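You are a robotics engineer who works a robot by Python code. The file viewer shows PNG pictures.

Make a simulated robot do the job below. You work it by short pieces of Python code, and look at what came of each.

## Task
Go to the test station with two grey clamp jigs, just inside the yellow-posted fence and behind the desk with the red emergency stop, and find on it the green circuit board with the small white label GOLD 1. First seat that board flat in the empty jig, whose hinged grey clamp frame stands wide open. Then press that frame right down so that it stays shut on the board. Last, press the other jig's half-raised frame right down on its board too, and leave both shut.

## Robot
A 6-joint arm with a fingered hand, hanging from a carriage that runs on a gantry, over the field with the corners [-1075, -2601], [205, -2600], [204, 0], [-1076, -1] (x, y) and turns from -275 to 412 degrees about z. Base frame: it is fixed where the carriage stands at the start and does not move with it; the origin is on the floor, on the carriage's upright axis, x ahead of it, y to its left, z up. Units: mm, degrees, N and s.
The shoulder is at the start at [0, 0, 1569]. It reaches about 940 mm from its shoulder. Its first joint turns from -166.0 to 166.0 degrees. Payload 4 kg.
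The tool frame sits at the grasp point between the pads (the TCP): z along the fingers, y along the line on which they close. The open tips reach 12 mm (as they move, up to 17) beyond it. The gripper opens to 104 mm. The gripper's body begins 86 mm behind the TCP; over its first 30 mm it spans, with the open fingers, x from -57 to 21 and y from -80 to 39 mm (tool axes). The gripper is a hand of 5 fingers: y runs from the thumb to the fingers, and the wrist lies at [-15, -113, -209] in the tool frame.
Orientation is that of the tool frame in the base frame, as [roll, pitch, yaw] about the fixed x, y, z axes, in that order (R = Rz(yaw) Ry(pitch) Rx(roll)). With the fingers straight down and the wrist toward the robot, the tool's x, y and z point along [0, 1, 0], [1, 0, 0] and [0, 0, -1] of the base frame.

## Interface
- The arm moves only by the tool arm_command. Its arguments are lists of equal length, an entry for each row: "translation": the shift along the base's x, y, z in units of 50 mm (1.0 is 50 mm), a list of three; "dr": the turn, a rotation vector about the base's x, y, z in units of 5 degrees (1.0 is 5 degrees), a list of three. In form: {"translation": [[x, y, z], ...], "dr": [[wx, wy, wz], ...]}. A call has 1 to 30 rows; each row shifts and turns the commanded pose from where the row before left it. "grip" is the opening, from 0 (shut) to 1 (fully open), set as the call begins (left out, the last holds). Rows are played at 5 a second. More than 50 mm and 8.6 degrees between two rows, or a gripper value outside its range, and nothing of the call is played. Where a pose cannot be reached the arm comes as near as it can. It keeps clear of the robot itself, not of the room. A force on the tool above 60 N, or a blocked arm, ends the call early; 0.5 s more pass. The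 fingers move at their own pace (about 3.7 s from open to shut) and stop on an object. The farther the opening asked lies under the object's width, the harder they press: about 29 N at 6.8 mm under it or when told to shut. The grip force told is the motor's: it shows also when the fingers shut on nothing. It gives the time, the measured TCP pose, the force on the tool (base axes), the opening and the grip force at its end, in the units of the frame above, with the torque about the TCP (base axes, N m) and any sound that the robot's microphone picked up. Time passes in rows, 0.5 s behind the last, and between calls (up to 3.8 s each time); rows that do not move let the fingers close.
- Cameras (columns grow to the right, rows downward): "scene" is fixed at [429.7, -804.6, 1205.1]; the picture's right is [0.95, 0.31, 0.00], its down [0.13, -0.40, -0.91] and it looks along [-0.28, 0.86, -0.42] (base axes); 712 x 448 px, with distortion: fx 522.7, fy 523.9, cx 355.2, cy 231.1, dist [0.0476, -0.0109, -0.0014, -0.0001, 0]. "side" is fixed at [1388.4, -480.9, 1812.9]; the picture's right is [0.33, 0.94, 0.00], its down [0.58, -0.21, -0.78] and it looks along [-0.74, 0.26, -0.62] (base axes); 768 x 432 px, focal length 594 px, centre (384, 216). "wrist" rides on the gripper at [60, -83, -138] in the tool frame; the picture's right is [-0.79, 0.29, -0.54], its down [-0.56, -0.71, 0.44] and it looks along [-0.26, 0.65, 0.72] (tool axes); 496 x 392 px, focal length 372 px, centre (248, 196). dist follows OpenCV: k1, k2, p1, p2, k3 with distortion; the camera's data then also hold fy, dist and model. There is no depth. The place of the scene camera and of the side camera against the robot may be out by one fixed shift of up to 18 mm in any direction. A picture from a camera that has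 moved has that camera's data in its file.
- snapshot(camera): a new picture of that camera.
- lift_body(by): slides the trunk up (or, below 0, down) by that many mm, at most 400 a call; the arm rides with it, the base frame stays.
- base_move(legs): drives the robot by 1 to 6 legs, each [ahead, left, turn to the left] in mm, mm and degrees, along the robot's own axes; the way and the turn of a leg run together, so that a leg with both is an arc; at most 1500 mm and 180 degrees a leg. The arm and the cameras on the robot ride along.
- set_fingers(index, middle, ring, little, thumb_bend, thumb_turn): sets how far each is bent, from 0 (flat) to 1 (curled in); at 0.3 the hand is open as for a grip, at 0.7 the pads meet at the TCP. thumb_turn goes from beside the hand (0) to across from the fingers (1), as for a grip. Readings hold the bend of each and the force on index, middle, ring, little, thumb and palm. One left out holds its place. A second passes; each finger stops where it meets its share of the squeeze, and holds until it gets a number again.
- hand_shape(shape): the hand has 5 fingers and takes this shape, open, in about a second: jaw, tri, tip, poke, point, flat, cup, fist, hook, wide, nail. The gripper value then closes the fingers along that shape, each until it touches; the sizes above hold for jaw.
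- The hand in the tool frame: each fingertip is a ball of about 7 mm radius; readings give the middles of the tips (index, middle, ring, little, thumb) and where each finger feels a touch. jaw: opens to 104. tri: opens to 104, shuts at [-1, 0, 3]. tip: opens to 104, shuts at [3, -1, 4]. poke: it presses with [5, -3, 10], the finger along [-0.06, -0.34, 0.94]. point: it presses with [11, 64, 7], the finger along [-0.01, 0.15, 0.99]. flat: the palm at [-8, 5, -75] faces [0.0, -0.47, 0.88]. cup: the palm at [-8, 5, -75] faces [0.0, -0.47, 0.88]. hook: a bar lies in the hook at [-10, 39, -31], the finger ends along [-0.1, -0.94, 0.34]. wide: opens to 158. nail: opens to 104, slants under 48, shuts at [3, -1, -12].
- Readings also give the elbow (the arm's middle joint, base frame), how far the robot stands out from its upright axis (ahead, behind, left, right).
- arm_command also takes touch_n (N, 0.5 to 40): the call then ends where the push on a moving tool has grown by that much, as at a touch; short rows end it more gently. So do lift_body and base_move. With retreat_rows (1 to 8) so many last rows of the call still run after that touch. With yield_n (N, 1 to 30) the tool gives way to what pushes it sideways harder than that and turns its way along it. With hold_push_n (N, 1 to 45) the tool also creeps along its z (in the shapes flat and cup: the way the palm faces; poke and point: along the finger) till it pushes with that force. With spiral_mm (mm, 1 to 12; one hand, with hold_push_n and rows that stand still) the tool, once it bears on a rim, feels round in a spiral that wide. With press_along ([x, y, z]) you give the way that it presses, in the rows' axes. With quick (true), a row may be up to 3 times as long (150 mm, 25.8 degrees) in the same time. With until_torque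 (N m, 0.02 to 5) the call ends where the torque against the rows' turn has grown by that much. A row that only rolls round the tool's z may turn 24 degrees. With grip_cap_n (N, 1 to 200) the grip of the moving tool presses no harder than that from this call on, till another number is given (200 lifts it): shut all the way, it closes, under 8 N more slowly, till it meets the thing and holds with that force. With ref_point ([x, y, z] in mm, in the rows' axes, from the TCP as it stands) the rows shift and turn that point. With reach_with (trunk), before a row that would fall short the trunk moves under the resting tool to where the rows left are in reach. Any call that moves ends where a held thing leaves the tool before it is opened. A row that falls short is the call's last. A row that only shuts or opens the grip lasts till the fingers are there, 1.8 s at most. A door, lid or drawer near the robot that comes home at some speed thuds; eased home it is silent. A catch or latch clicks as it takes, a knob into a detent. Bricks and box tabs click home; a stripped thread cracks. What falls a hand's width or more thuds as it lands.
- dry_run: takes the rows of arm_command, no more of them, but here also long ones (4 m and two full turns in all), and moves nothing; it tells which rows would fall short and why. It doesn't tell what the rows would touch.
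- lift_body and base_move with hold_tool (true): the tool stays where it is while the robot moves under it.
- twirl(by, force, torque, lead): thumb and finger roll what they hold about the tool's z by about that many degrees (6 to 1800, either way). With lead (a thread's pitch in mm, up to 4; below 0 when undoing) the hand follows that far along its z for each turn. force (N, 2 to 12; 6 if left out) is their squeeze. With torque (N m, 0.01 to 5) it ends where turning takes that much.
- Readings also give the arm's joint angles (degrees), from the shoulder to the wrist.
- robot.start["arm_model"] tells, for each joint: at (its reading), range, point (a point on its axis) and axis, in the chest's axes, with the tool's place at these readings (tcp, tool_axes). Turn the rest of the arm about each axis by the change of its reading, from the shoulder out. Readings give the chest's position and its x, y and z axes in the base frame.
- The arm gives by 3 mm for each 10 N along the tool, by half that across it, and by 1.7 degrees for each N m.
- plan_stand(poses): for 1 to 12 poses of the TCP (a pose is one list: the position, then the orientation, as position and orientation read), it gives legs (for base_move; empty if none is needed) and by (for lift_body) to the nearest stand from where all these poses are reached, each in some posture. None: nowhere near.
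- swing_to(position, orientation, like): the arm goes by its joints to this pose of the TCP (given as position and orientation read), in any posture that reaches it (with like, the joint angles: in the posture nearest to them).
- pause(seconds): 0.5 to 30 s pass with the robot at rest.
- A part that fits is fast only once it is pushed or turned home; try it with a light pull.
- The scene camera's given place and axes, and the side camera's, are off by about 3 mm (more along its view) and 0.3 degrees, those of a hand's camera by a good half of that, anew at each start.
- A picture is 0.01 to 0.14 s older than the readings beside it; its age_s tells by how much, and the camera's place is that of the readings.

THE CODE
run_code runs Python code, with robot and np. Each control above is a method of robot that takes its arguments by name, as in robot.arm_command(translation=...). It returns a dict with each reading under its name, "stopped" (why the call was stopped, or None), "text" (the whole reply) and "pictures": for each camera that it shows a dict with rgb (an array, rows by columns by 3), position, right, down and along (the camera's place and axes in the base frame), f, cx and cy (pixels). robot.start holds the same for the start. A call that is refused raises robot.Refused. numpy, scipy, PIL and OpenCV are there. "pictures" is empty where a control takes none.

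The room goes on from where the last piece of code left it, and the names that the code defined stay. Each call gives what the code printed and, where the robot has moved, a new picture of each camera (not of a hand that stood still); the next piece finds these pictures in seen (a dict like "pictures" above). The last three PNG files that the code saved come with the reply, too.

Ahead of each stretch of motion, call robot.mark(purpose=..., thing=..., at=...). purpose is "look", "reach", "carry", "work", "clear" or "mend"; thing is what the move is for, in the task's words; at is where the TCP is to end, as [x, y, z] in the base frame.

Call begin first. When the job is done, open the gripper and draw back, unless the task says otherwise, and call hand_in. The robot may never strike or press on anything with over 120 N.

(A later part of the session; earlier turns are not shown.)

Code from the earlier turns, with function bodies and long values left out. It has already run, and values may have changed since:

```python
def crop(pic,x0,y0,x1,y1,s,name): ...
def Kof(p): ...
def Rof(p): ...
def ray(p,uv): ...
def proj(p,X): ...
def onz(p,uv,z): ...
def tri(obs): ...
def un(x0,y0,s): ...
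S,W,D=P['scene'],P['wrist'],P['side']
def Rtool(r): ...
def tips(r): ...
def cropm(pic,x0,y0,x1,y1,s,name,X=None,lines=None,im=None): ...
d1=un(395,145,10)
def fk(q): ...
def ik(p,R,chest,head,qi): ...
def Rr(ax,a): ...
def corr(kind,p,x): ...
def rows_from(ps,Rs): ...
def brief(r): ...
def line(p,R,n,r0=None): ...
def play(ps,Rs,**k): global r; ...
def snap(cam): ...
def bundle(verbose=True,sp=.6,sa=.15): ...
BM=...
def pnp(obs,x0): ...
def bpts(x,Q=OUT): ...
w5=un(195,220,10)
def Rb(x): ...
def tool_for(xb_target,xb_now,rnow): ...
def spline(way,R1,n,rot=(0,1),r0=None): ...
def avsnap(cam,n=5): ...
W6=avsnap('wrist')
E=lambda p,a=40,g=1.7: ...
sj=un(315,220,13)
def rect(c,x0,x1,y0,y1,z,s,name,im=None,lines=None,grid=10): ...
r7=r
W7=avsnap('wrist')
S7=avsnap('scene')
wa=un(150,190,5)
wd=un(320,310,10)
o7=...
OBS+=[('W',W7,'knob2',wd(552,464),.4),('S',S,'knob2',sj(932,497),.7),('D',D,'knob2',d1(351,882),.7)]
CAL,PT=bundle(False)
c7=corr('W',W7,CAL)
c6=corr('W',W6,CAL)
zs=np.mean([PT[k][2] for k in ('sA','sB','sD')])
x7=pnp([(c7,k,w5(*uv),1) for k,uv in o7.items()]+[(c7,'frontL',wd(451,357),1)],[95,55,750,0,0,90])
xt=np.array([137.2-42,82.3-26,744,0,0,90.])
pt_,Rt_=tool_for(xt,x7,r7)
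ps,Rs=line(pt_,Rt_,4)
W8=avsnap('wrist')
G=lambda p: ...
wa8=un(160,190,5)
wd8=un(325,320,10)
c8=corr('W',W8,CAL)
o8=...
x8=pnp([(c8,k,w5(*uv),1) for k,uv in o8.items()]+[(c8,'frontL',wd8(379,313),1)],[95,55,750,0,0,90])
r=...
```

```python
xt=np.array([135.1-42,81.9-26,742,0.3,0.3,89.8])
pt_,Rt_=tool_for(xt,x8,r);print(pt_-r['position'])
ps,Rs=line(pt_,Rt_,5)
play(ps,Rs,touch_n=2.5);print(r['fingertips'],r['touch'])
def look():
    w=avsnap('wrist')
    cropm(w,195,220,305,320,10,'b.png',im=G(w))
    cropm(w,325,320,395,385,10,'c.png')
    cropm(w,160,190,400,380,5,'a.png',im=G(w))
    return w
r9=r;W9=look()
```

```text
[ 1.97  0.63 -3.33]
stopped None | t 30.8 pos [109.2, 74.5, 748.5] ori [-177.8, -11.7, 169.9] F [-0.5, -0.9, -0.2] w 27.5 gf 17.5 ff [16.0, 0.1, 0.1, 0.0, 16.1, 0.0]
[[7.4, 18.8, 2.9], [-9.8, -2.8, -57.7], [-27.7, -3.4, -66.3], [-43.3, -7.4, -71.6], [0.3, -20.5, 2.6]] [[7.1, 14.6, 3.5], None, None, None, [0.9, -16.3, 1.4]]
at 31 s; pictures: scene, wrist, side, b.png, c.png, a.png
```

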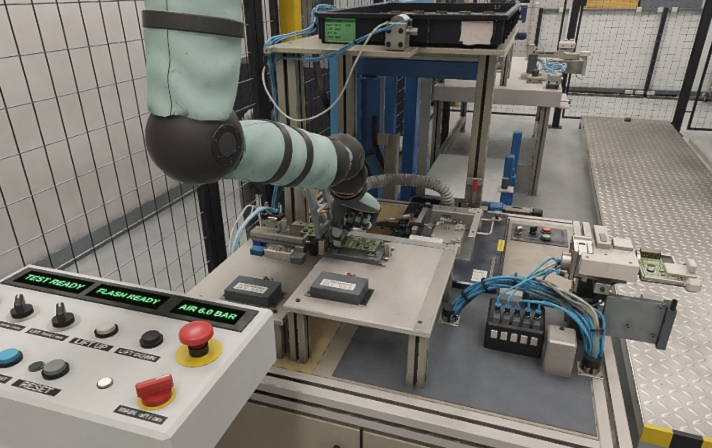

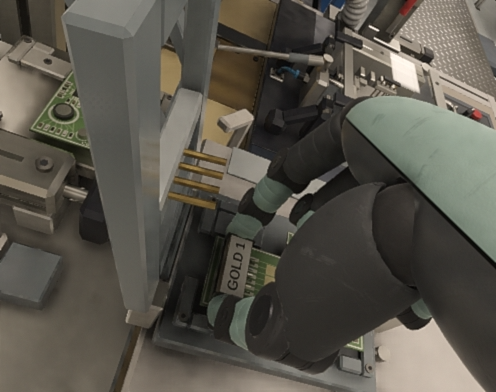

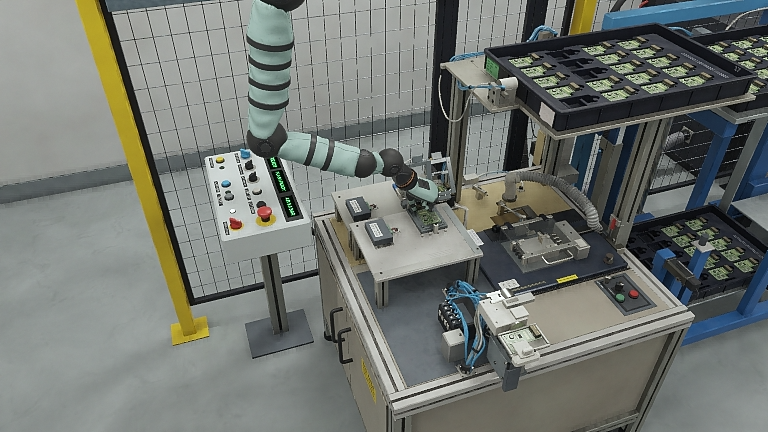

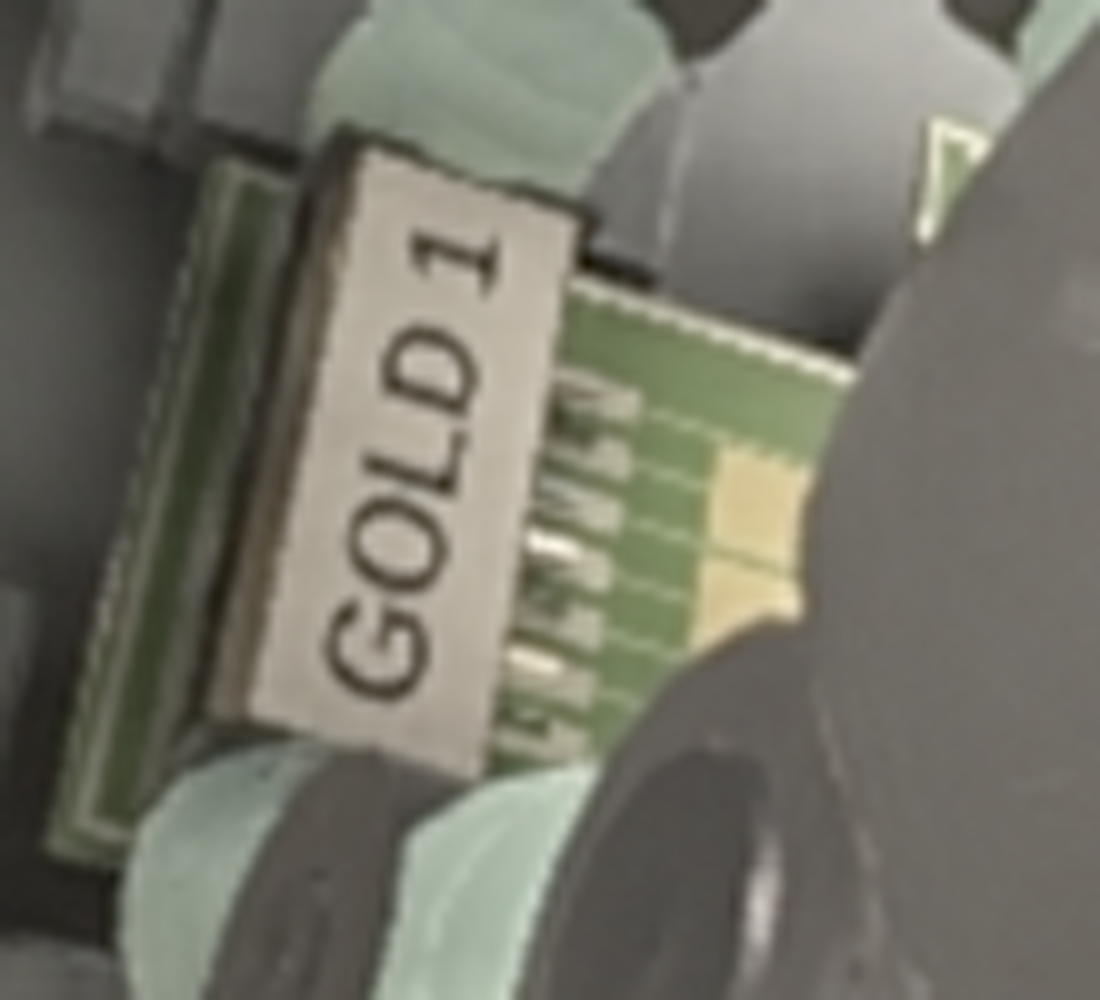

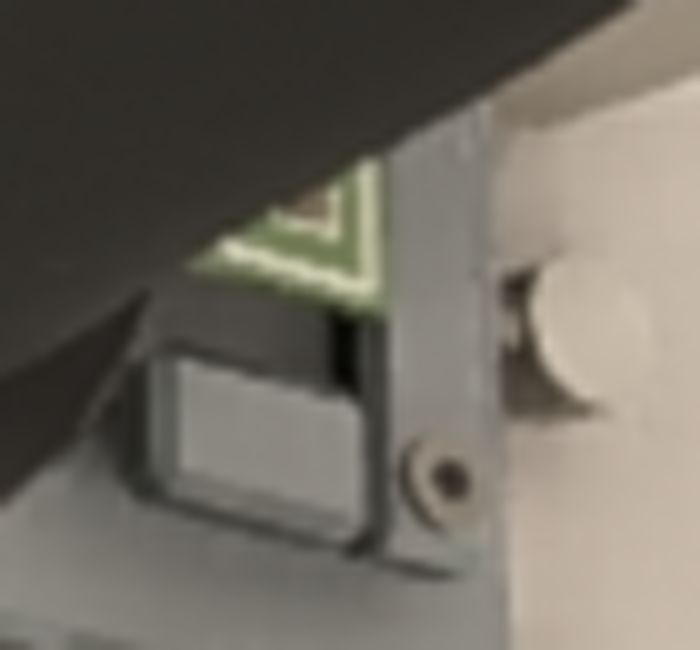

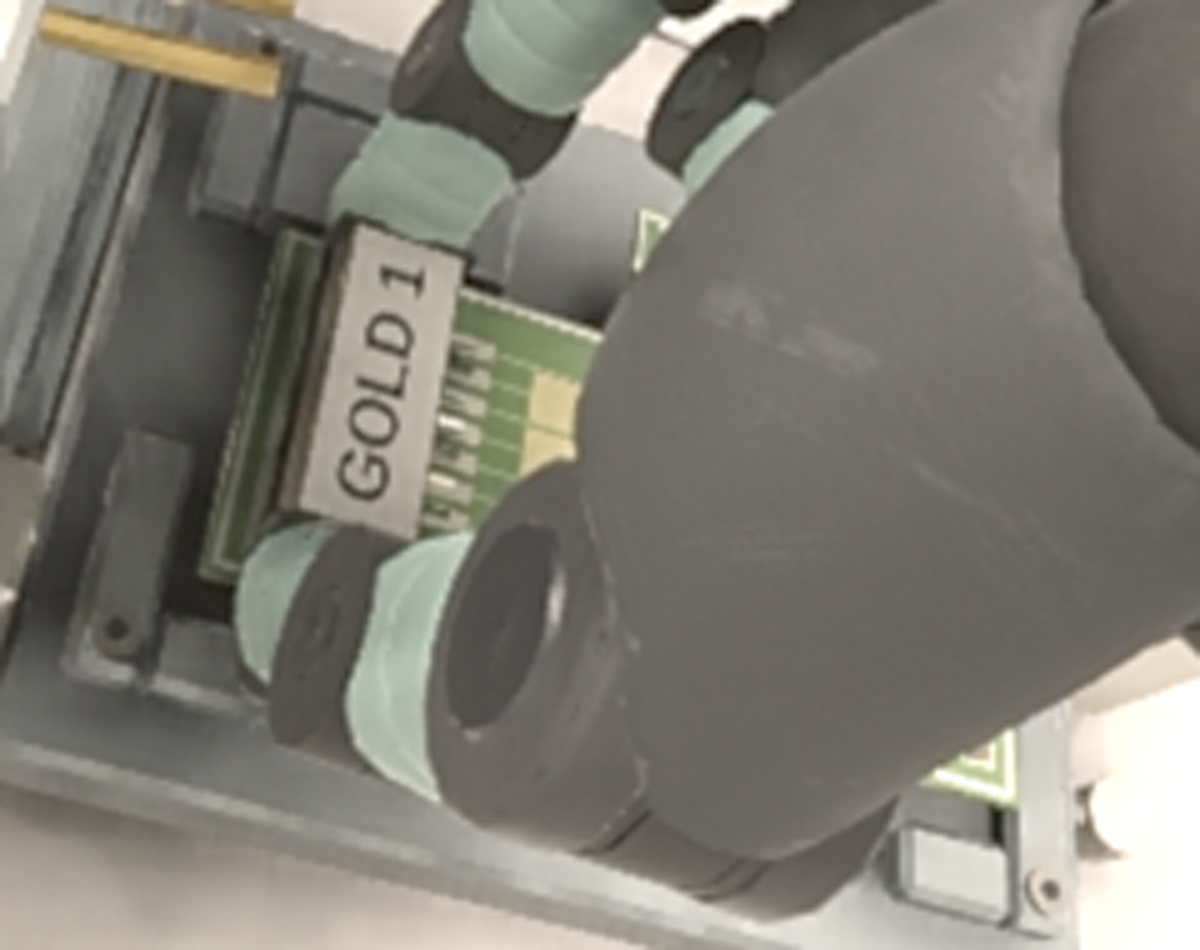

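```python
c9=corr('W',W9,CAL)
sp=[onz(c9,uv,739.4) for uv in (wa8(117,630),wa8(268,47),wd8(451,480))];print(sp,(sp[1]+sp[2])/2)
x9=pnp([(c9,k,w5(*uv),1) for k,uv in o8.items()]+[(c9,'frontL',wd8(379,310),1)],[95,55,750,0,0,90])
cen=bpts(x9,np.array([[26,-42,0.]]))[0];print(cen)
dxy=((sp[1]+sp[2])/2-cen)[:2];print(dxy)
dxy=np.clip(dxy,-.5,.5)*0.6
tr=[[dxy[0]/50,dxy[1]/50,-1.2/50]]+[[0,0,-1.2/50]]*2+[[0,0,-0.8/50]]*8
r=robot.arm_command(translation=tr,dr=[[0,0,0]]*len(tr),touch_n=3);print(r['text'])
r10=r;W10=look()
```

```text
[array([ 89.09,  50.26, 739.4 ]), array([ 89.03, 113.48, 739.4 ]), array([183.72,  50.09, 739.4 ])] [136.38  81.78 739.4 ]
pose [ 94.48  56.34 742.21   0.2    0.6   89.85] res [-0.8   0.06 -0.08 -0.23  0.42  0.52  0.29 -0.12 -0.29  0.22  0.3  -0.12  0.19  0.17  0.03 -0.47]
[136.54  82.23 741.79]
[-0.16 -0.45]
t: 32.1
position: [108.1, 72.6, 746.8]
orientation: [-177.8, -11.7, 169.9]
contact_force: [0.2, -0.5, 0.4]
wrist_torque: [-0.01, 0.01, 0.0]
grip_width: 27.5
grip_force: 17.8
shape: tip
bend: [0.61, 1.0, 1.0, 1.0, 0.59, 1.0]
finger forces: [16.2, 0.1, 0.0, 0.0, 16.9, 0.1]
fingertips: [[7.4, 18.8, 2.9], [-9.8, -2.8, -57.7], [-27.7, -3.4, -66.3], [-43.3, -7.4, -71.6], [0.3, -20.5, 2.6]]
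touch: [[7.0, 14.8, 3.1], -, -, -, [0.8, -16.7, 2.6]]
joint angles: [-75.4, -17.3, 0.0, 94.8, -16.5, -41.6, 14.1]
elbow: [93.1, -341.4, 1057.9]
joints allow a turn about the tool's z of: [70.0, -70.0]
trunk travel left (down, up): [-380.0, 218.0]
robot x, y, heading: [109.4, -262.7, 0.2]
stands out: [261.0, 94.0, 389.0, 143.0]
chest position: [110.7, -268.4, 1429.1]
chest axes: [[1.0, 0.0, 0.0], [0.0, 1.0, 0.0], [0.0, 0.0, 1.0]]
stopped in row 4: the force on the tool changed by as much as was asked; the commanded pose now lies on the row's line, as far along as the tool got
at 32 s; pictures: scene, wrist, side, b.png, c.png, a.png
```

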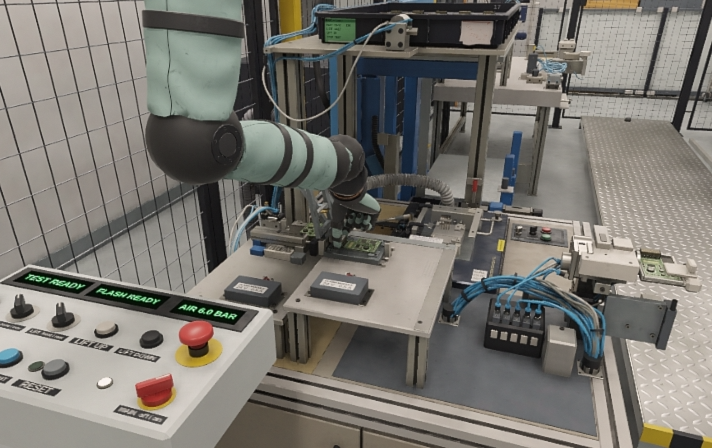

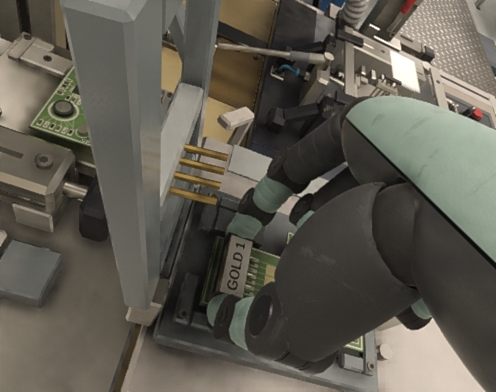

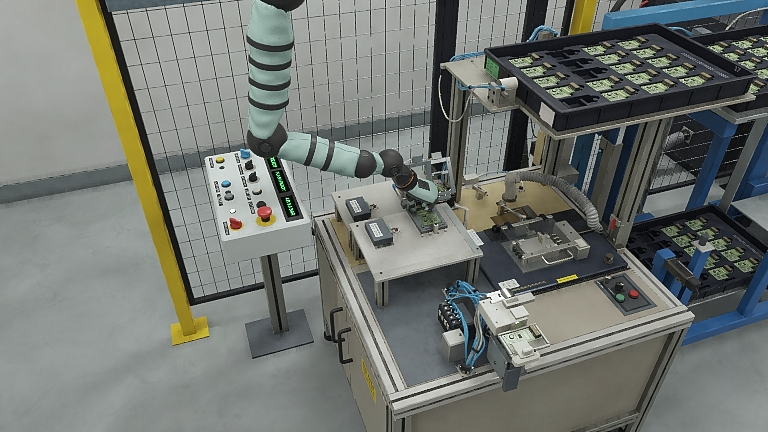

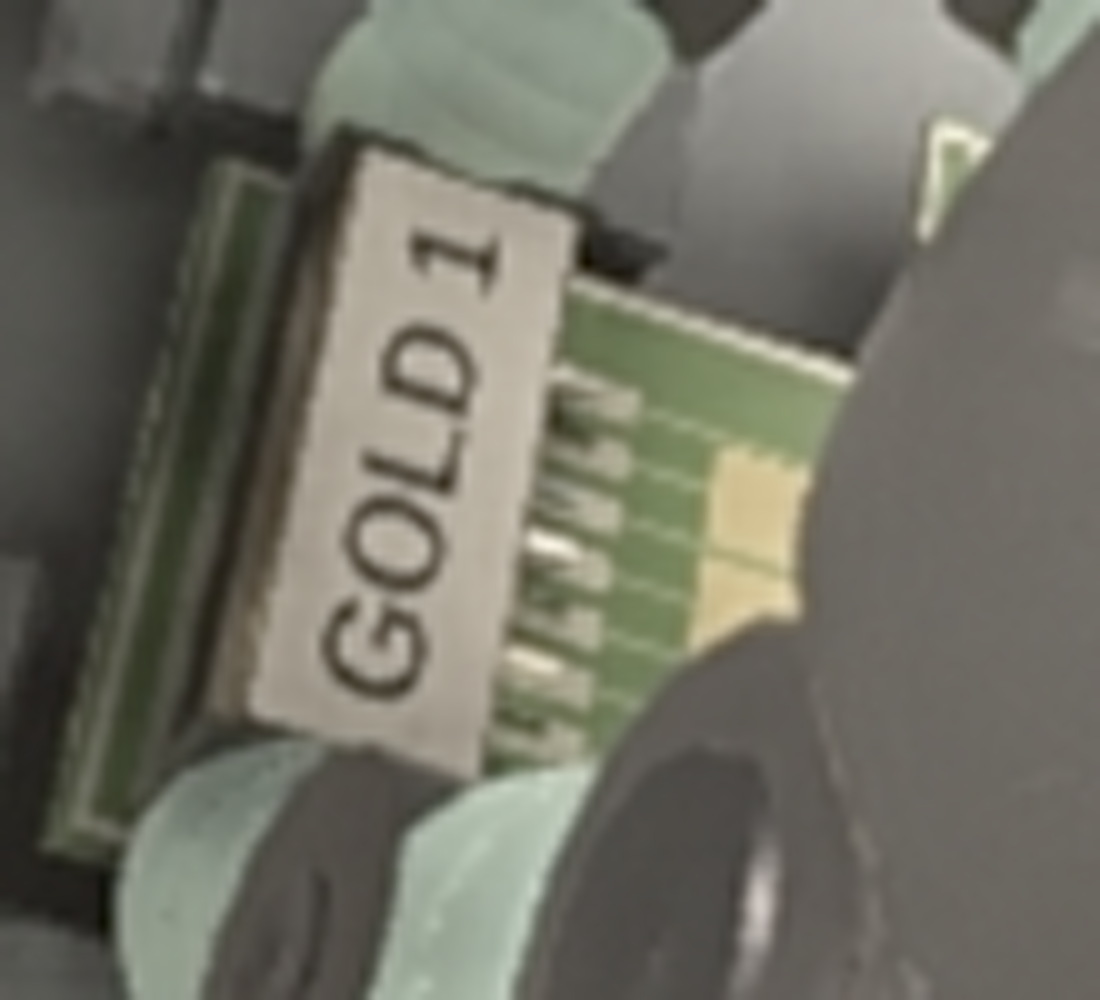

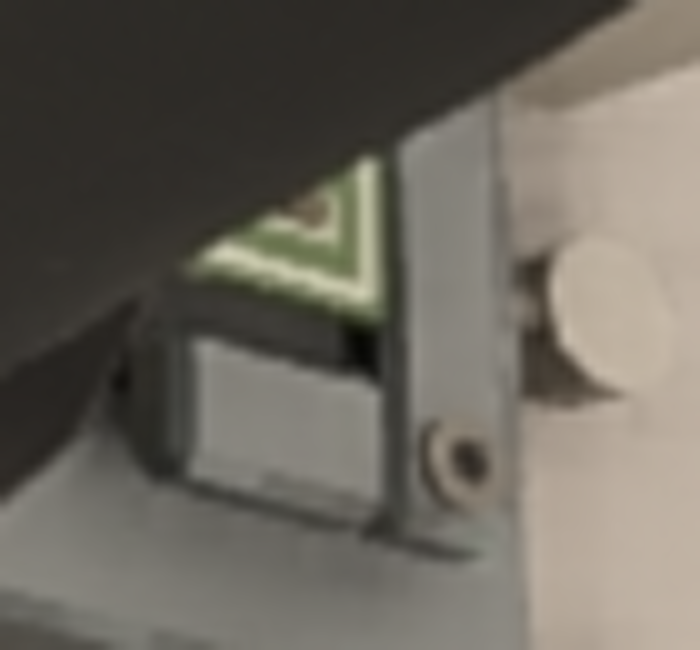

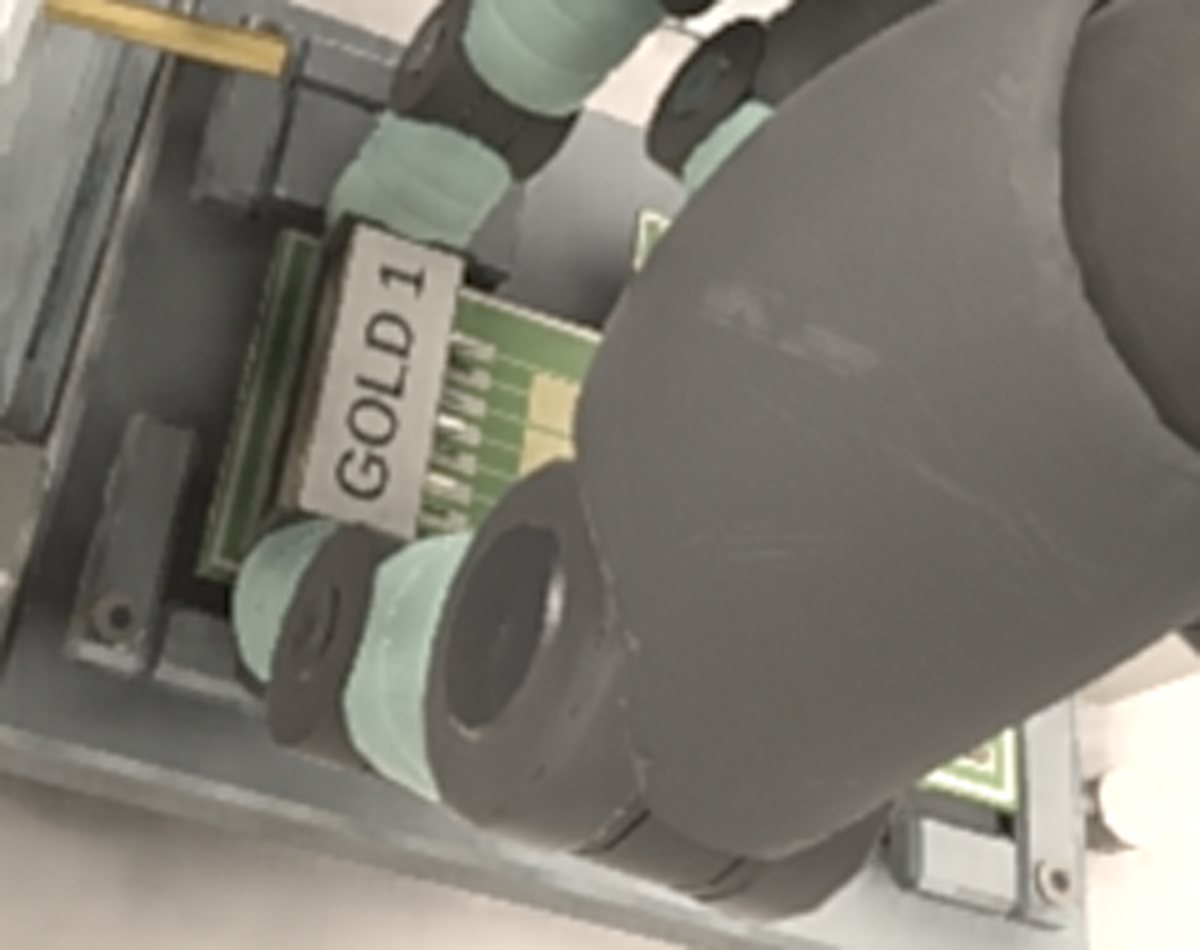

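```python
robot.mark(purpose='clear',thing='green circuit board GOLD 1',at=[125,72,810])
r=robot.arm_command(translation=[[0,0,0]]*3,dr=[[0,0,0]]*3,grip=0.38);brief(r);print(r['fingertips'],r.get('touch'));print(r['text'][-300:])
r11=r;W11=look()
```

```text
stopped None | t 34.0 pos [107.9, 70.6, 747.9] ori [-177.8, -11.7, 169.9] F [0.0, -4.9, 4.8] w 37.3 gf 0.0 ff [6.2, 0.0, 0.0, 0.1, 0.0, 0.1]
[[6.9, 22.1, 3.1], [-9.8, -2.8, -57.7], [-27.7, -3.4, -66.3], [-43.3, -7.4, -71.6], [0.7, -25.9, 3.4]] [[2.4, 24.2, 11.4], None, None, None, None]
9.9]
joints allow a turn about the tool's z of: [70.0, -70.0]
trunk travel left (down, up): [-380.0, 218.0]
robot x, y, heading: [109.4, -262.7, 0.2]
stands out: [261.0, 94.0, 389.0, 145.0]
chest position: [110.7, -268.9, 1429.1]
chest axes: [[1.0, 0.0, 0.0], [0.0, 1.0, -0.0006], [0.0, 0.0006, 1.0]]
at 34 s; pictures: scene, wrist, side, b.png, c.png, a.png
```

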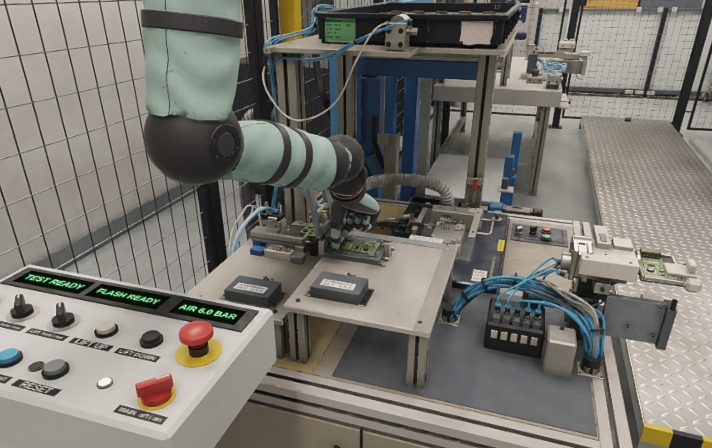

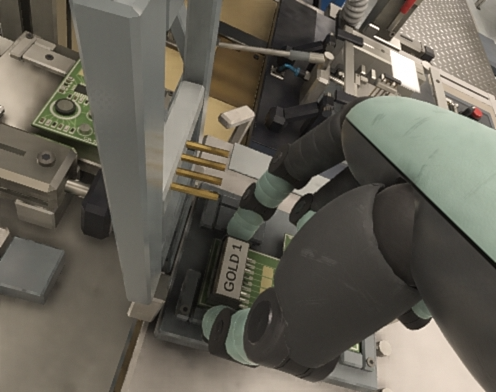

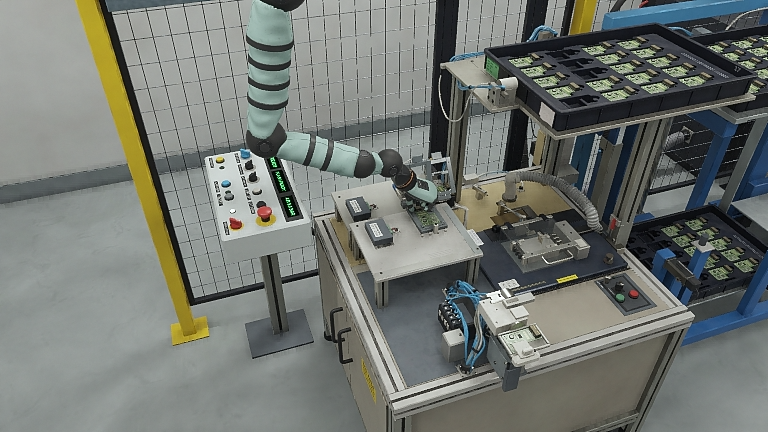

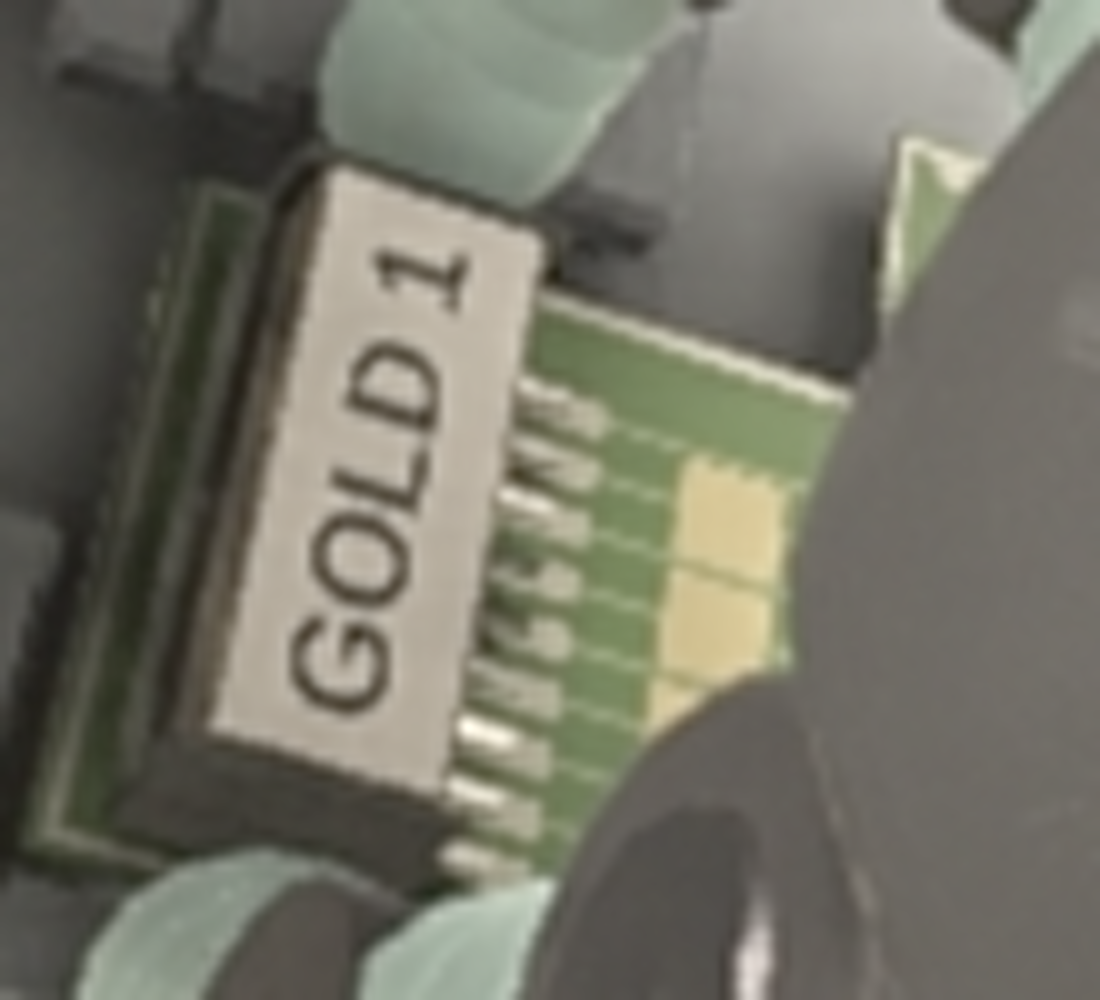

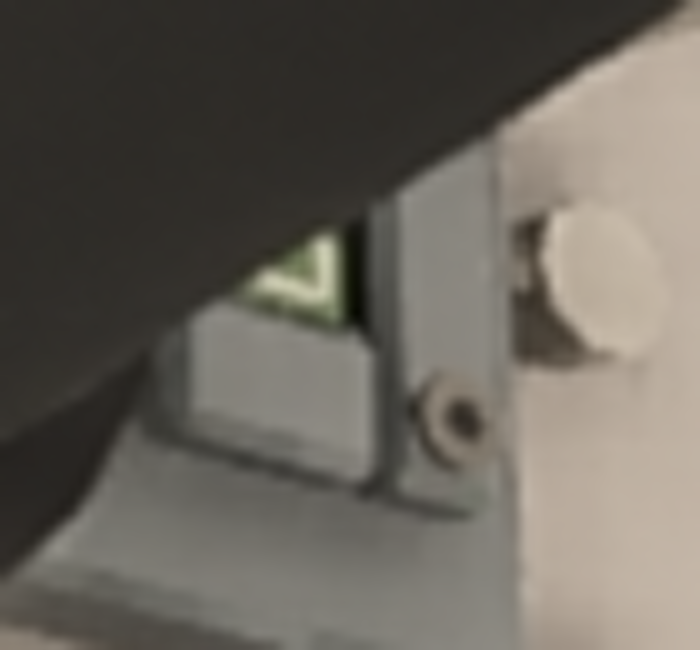

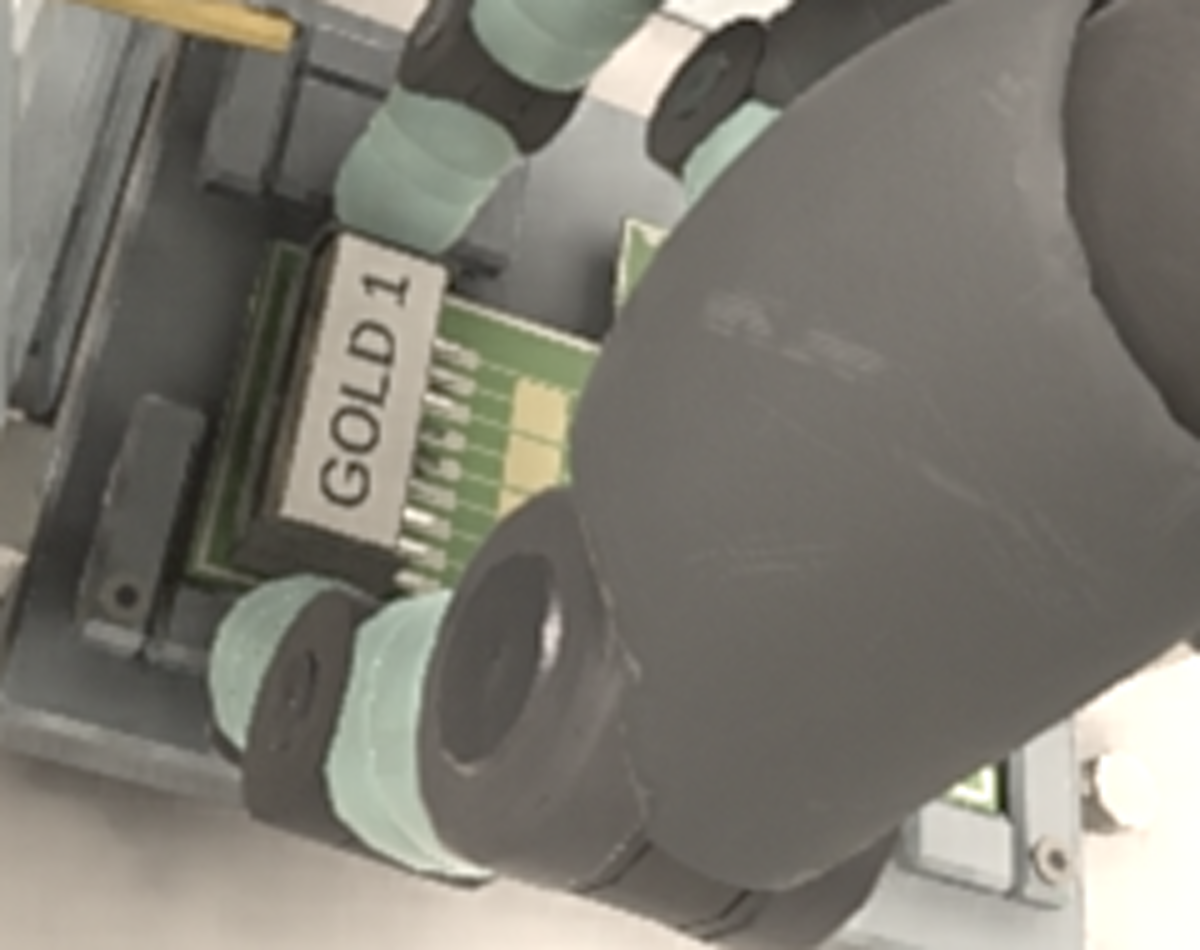

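```python
c11=corr('W',W11,CAL)
print([onz(c11,uv,739.4) for uv in (wa8(125,597),wd8(462,418))])
o11={'backL':(36,838),'backR':(205,183),'tabR':(902,135),'labBR':(338,165),'labFR':(546,236),'labBL':(209,725),'labFL':(438,795)}
x11=pnp([(c11,k,w5(*uv),1) for k,uv in o11.items()]+[(c11,'frontL',wd8(336,305),1)],[95,55,750,0,0,90]);print(bpts(x11))
p0=np.array(r['position'])
ps,Rs=spline([p0+[0,0,18],p0+[22,0,70]],Rtool(r),7)
play(ps,Rs)
r12=r;W12=avsnap('wrist');S12=avsnap('scene');D12=avsnap('side')
cropm(corr('S',S12,CAL),315,215,405,275,12,'a.png')
cropm(corr('W',W12,CAL),60,180,360,392,4,'b.png',im=G(W12))
```

```text
[array([ 89.19,  51.08, 739.4 ]), array([183.88,  51.03, 739.4 ])]
pose [ 94.72  55.98 735.42  -1.21  -0.41  89.42] res [-0.22  0.32 -0.39 -0.49  0.59  0.14 -0.01  0.5  -0.29  0.17  0.31 -0.16  0.15 -0.38 -0.1  -0.07]
[[ 94.72  55.98 735.42]
 [ 95.08  91.97 735.67]
 [133.07  91.58 736.47]
 [133.24 107.58 736.59]
 [179.22 107.1  737.56]
 [178.69  55.11 737.19]
 [ 94.72  55.98 735.42]]
stopped None | t 35.8 pos [130.8, 74.7, 817.4] ori [-178.0, -11.8, 170.0] F [0.8, -0.3, 0.0] w 41.1 gf 0.1 ff [0.1, 0.1, 0.1, 0.1, 0.1, 0.0]
at 36 s; pictures: scene, wrist, side, a.png, b.png
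```

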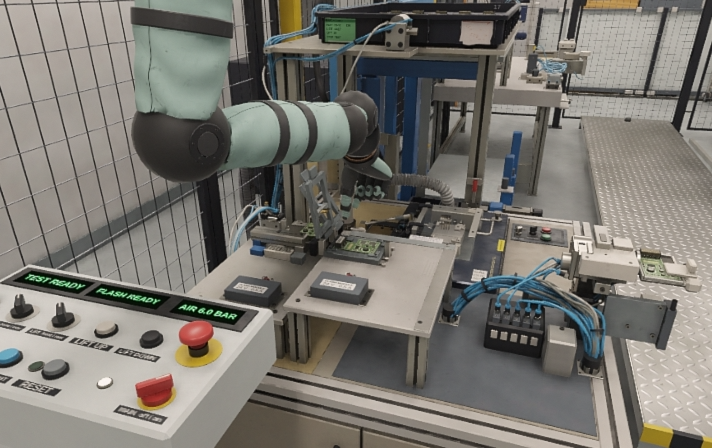

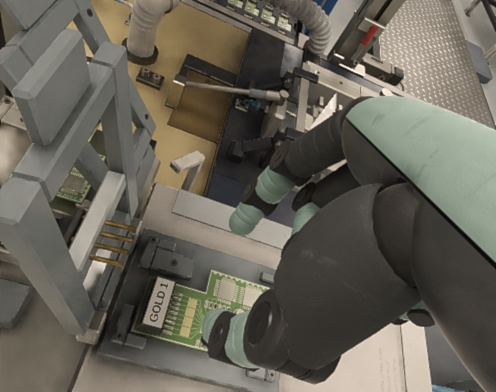

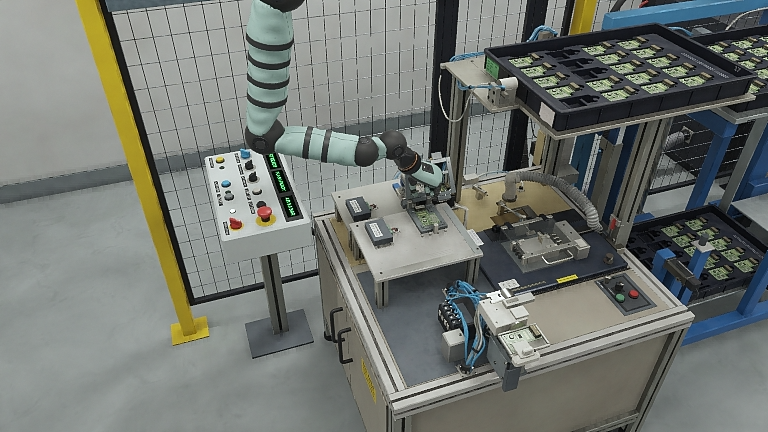

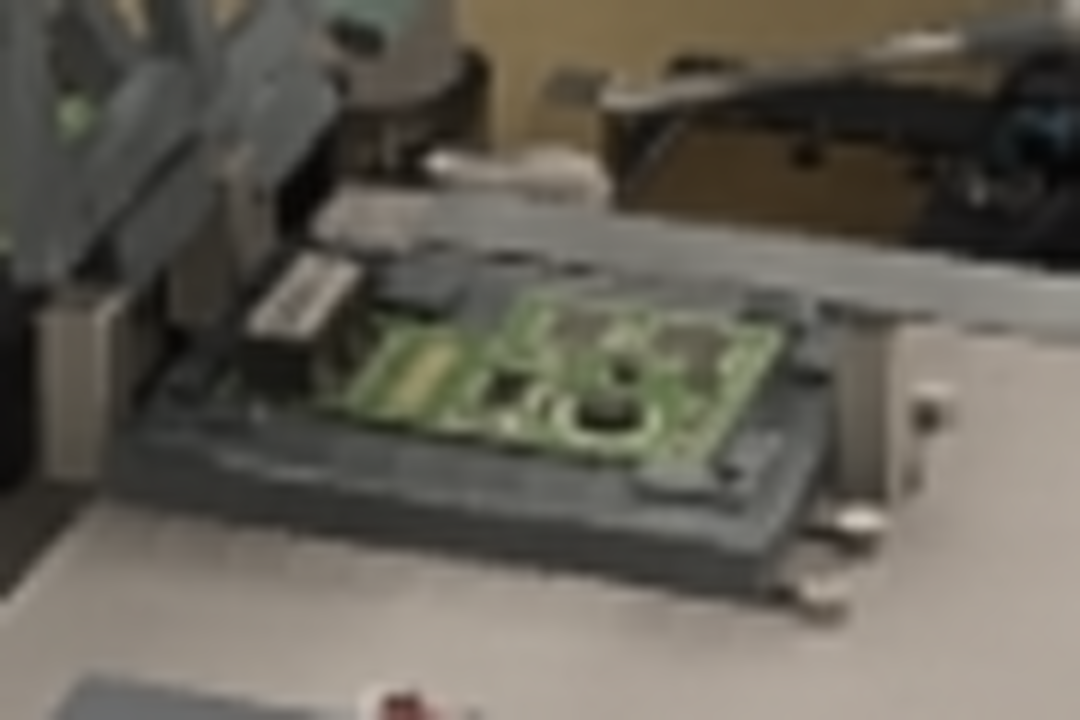

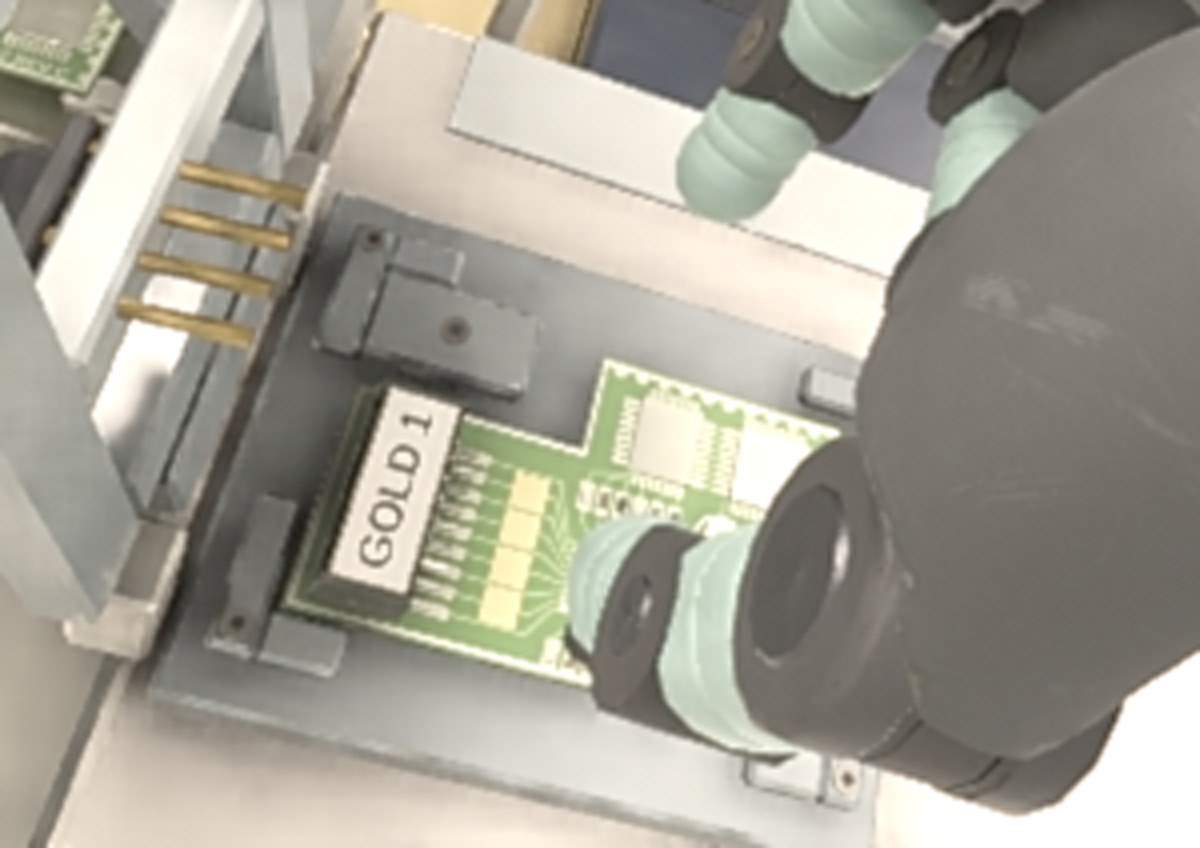

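```python
c12=corr('W',W12,CAL);w12=un(60,180,4)
print([onz(c12,w12(*uv),739.4) for uv in ((235,624),(372,238),(847,778))])
o12={'backL':(283,606),'tabR':(605,359),'notch':(583,449),'labBR':(390,387),'labFR':(462,407),'labBL':(329,570),'labFL':(407,595)}
x12=pnp([(c12,k,w12(*uv),1) for k,uv in o12.items()],[95,55,740,0,0,90])
for k in o12:
    if k in o11: print(k,tri([(c12,w12(*o12[k])),(c11,w5(*o11[k]))]))
rect(c12,70,210,30,140,737,7,'a.png',im=G(W12),lines=[bpts(x11)])
cropm(W12,0,0,170,230,5,'b.png',im=E(W12,20,1.6))
cropm(W7,60,0,230,340,3,'c.png',im=E(W7,20,1.6))
```

```text
[array([ 87.16,  51.97, 739.4 ]), array([ 87.38, 114.85, 739.4 ]), array([181.52,  52.11, 739.4 ])]
pose [ 92.21  56.07 736.74  -0.04  -0.38  89.73] res [-0.32  0.05  0.04 -0.06  0.18  0.12  0.47 -0.09 -0.55 -0.03  0.61  0.63 -0.41 -0.64]
backL (array([ 92.93,  53.88, 744.86]), array([0.82, 0.82]))
tabR (array([130.22, 104.54, 741.83]), array([0.97, 0.97]))
labBR (array([ 97.5 ,  84.93, 753.61]), array([1., 1.]))
labFR (array([108.57,  85.8 , 751.88]), array([0.92, 0.92]))
labBL (array([ 97.07,  57.41, 754.13]), array([1.07, 1.07]))
labFL (array([108.09,  57.59, 752.59]), array([0.66, 0.66]))
at 36 s; pictures: a.png, b.png, c.png
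```

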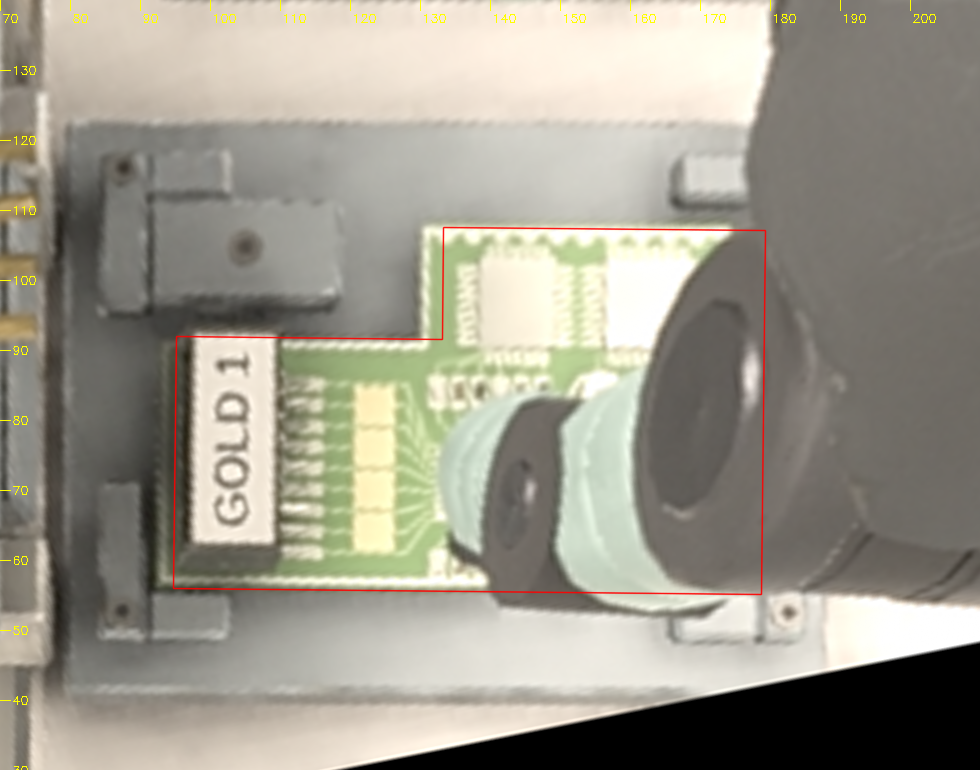

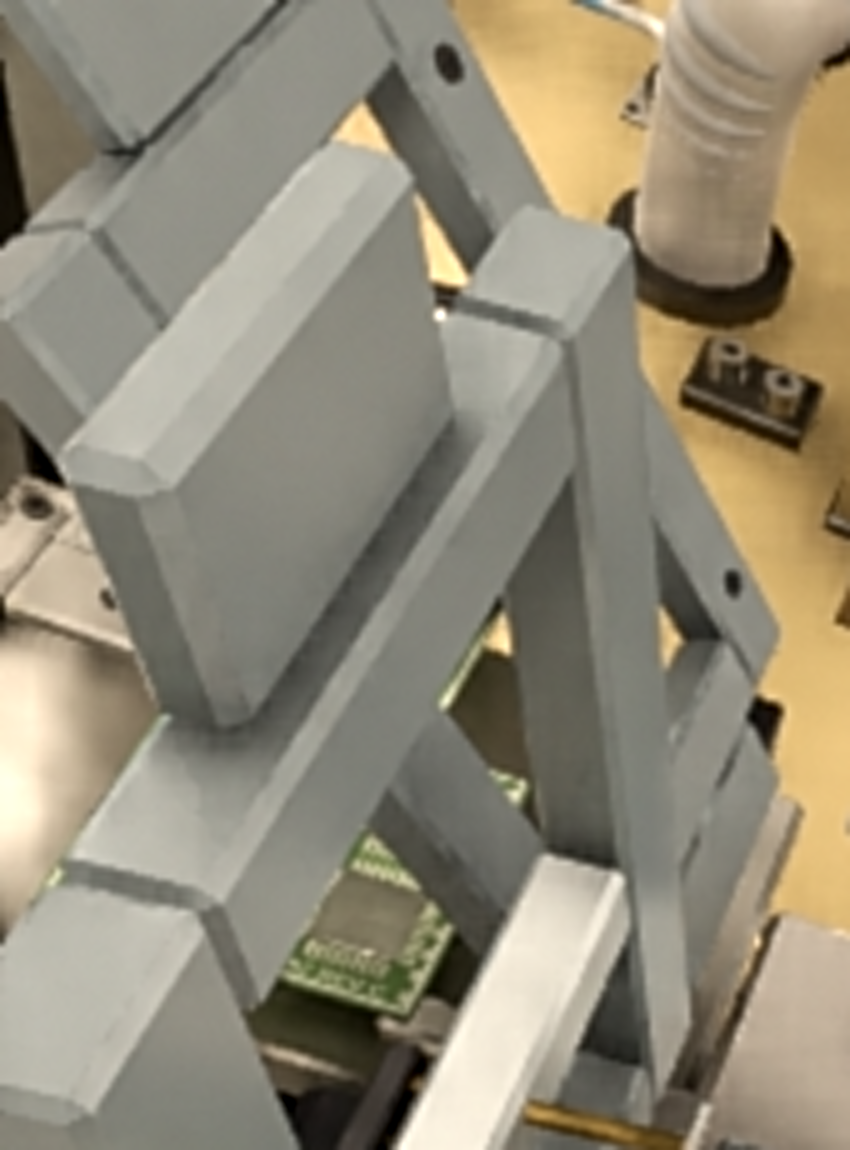

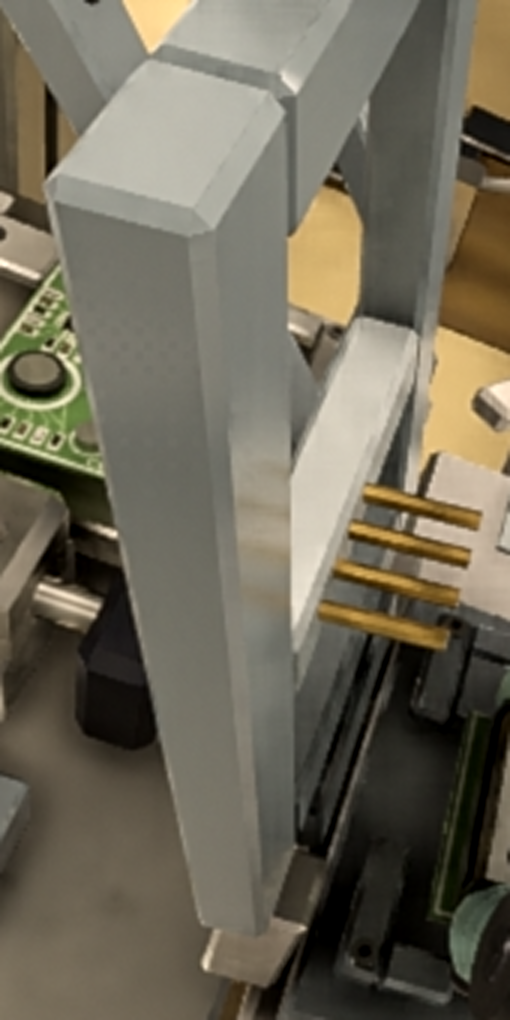

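```python
def ony(p,uv,y):
    o,v=ray(p,uv); return o+v*(y-o[1])/v[1]
c12['position']=c12['position']+np.array([2.2,-1.3,0])
c7b=dict(c7);c7b['position']=c7['position']+np.array([-.5,-.3,0])
f12=un(0,0,5);f7=un(60,0,3)
print('corner inner front',*tri([(c12,f12(92,1112)),(c7b,f7(196,206))]))
print('joint inner',*tri([(c12,f12(197,907)),(c7b,f7(266,92))]))
print('pin tip',*tri([(c12,w12(250,337)),(c7b,f7(447,640))]),'pin base',*tri([(c12,w12(120,308)),(c7b,f7(320,610))]))
print('pin4 tip',*tri([(c12,w12(303,197)),(c7b,f7(480,520))]))
print('bottom front',*tri([(c12,w12(97,617)),(c7b,f7(262,933))]))
for k,uv,y in [('tab top front outer',(62,470),67),('tab top front inner',(165,492),67),('tab base front inner',(240,725),67),('tab base front outer',(165,712),67),('tab top back inner',(405,170),97),('tab top back outer',(328,143),97),('tab base back inner',(453,420),97),('frame top back inner',(630,238),123),('frame top back outer',(522,208),123),
 ('tab2 base front upper',(135,148),153),('fr2 top front',(5,315),127),('fr2 bottom back',(780,632),209),('fr2 screw top',(449,63),202),('fr2 screw low',(733,582),202),('lug2 a',(752,722),190),('lug2 b',(779,778),190)]:
    print(k,ony(c12,f12(*uv),y))
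for k,uv,y in [('top outer',(47,195),41),('top inner',(213,232),41),('bot outer',(198,920),41),('bot inner',(262,935),41),('post a',(203,965),45),('post b',(275,988),45)]:
    print(k,ony(c7b,f7(*uv),y))
f6=un(0,0,4)
print('fr2 screw low',*tri([(c12,f12(733,582)),(c6,f6(226,215))]),'fr2 bot back',*tri([(c12,f12(780,632)),(c6,f6(290,272))]),'lug2 b',*tri([(c12,f12(779,778)),(c6,f6(295,398))]))
cS=corr('S',S,CAL);cD=corr('D',D,CAL)
print('fr2 screw top',*tri([(c12,f12(449,63)),(cD,d1(538,172))]))
for k in ('tab1 F','tab1 B','tab2 F','tab2 B','hingeF','hingeB','fr2 botB','fr2 lugB','post top'): print(k,PT[k])
```

```text
corner inner front [ 54.77  41.67 871.  ] [0.7 0.7]
joint inner [ 53.66  55.55 869.34] [0.3 0.3]
pin tip [ 80.22  63.61 808.64] [0.12 0.12] pin base [ 66.23  64.09 805.09] [0.04 0.04]
pin4 tip [ 80.09  81.29 808.85] [0.13 0.13]
bottom front [ 73.27  42.7  760.58] [0.23 0.23]
tab top front outer [ 43.39  67.   886.83]
tab top front inner [ 48.47  67.   888.01]
tab base front inner [ 51.13  67.   870.68]
tab base front outer [ 46.85  67.   869.43]
tab top back inner [ 48.06  97.   888.07]
tab top back outer [ 43.55  97.   887.73]
tab base back inner [ 51.44  97.   869.9 ]
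frame top back inner [ 54.62 123.   868.98]
frame top back outer [ 46.41 123.   867.65]
tab2 base front upper [  0.13 153.   832.01]
fr2 top front [  1.66 127.   831.6 ]
fr2 bottom back [ 62.52 209.   739.08]
fr2 screw top [ 10.75 202.   819.01]
fr2 screw low [ 54.92 202.   753.43]
lug2 a [ 63.99 190.   738.49]
lug2 b [ 70.1  190.   727.71]
top outer [ 46.9   41.   868.74]
top inner [ 55.29  41.   870.63]
bot outer [ 65.19  41.   763.35]
bot inner [ 73.34  41.   764.68]
post a [ 67.78  45.   730.21]
post b [ 79.32  45.   728.76]
fr2 screw low [ 55.26 199.58 755.86] [0.1 0.1] fr2 bot back [ 62.82 206.13 742.11] [0.08 0.08] lug2 b [ 70.4  186.96 731.65] [0.06 0.06]
fr2 screw top [ 10.57 202.13 819.76] [0.73 0.73]
tab1 F [ 44.49  66.65 889.72]
tab1 B [ 44.51  97.23 889.29]
tab2 F [-11.3  151.94 849.56]
tab2 B [-12.01 183.95 848.11]
hingeF [ 73.25  52.22 752.19]
hingeB [ 77.35 111.18 754.49]
fr2 botB [ 61.03 208.91 739.39]
fr2 lugB [ 68.14 190.12 730.4 ]
post top [198.08  81.91 750.47]
at 36 s; pictures: none, as the robot has not moved
```

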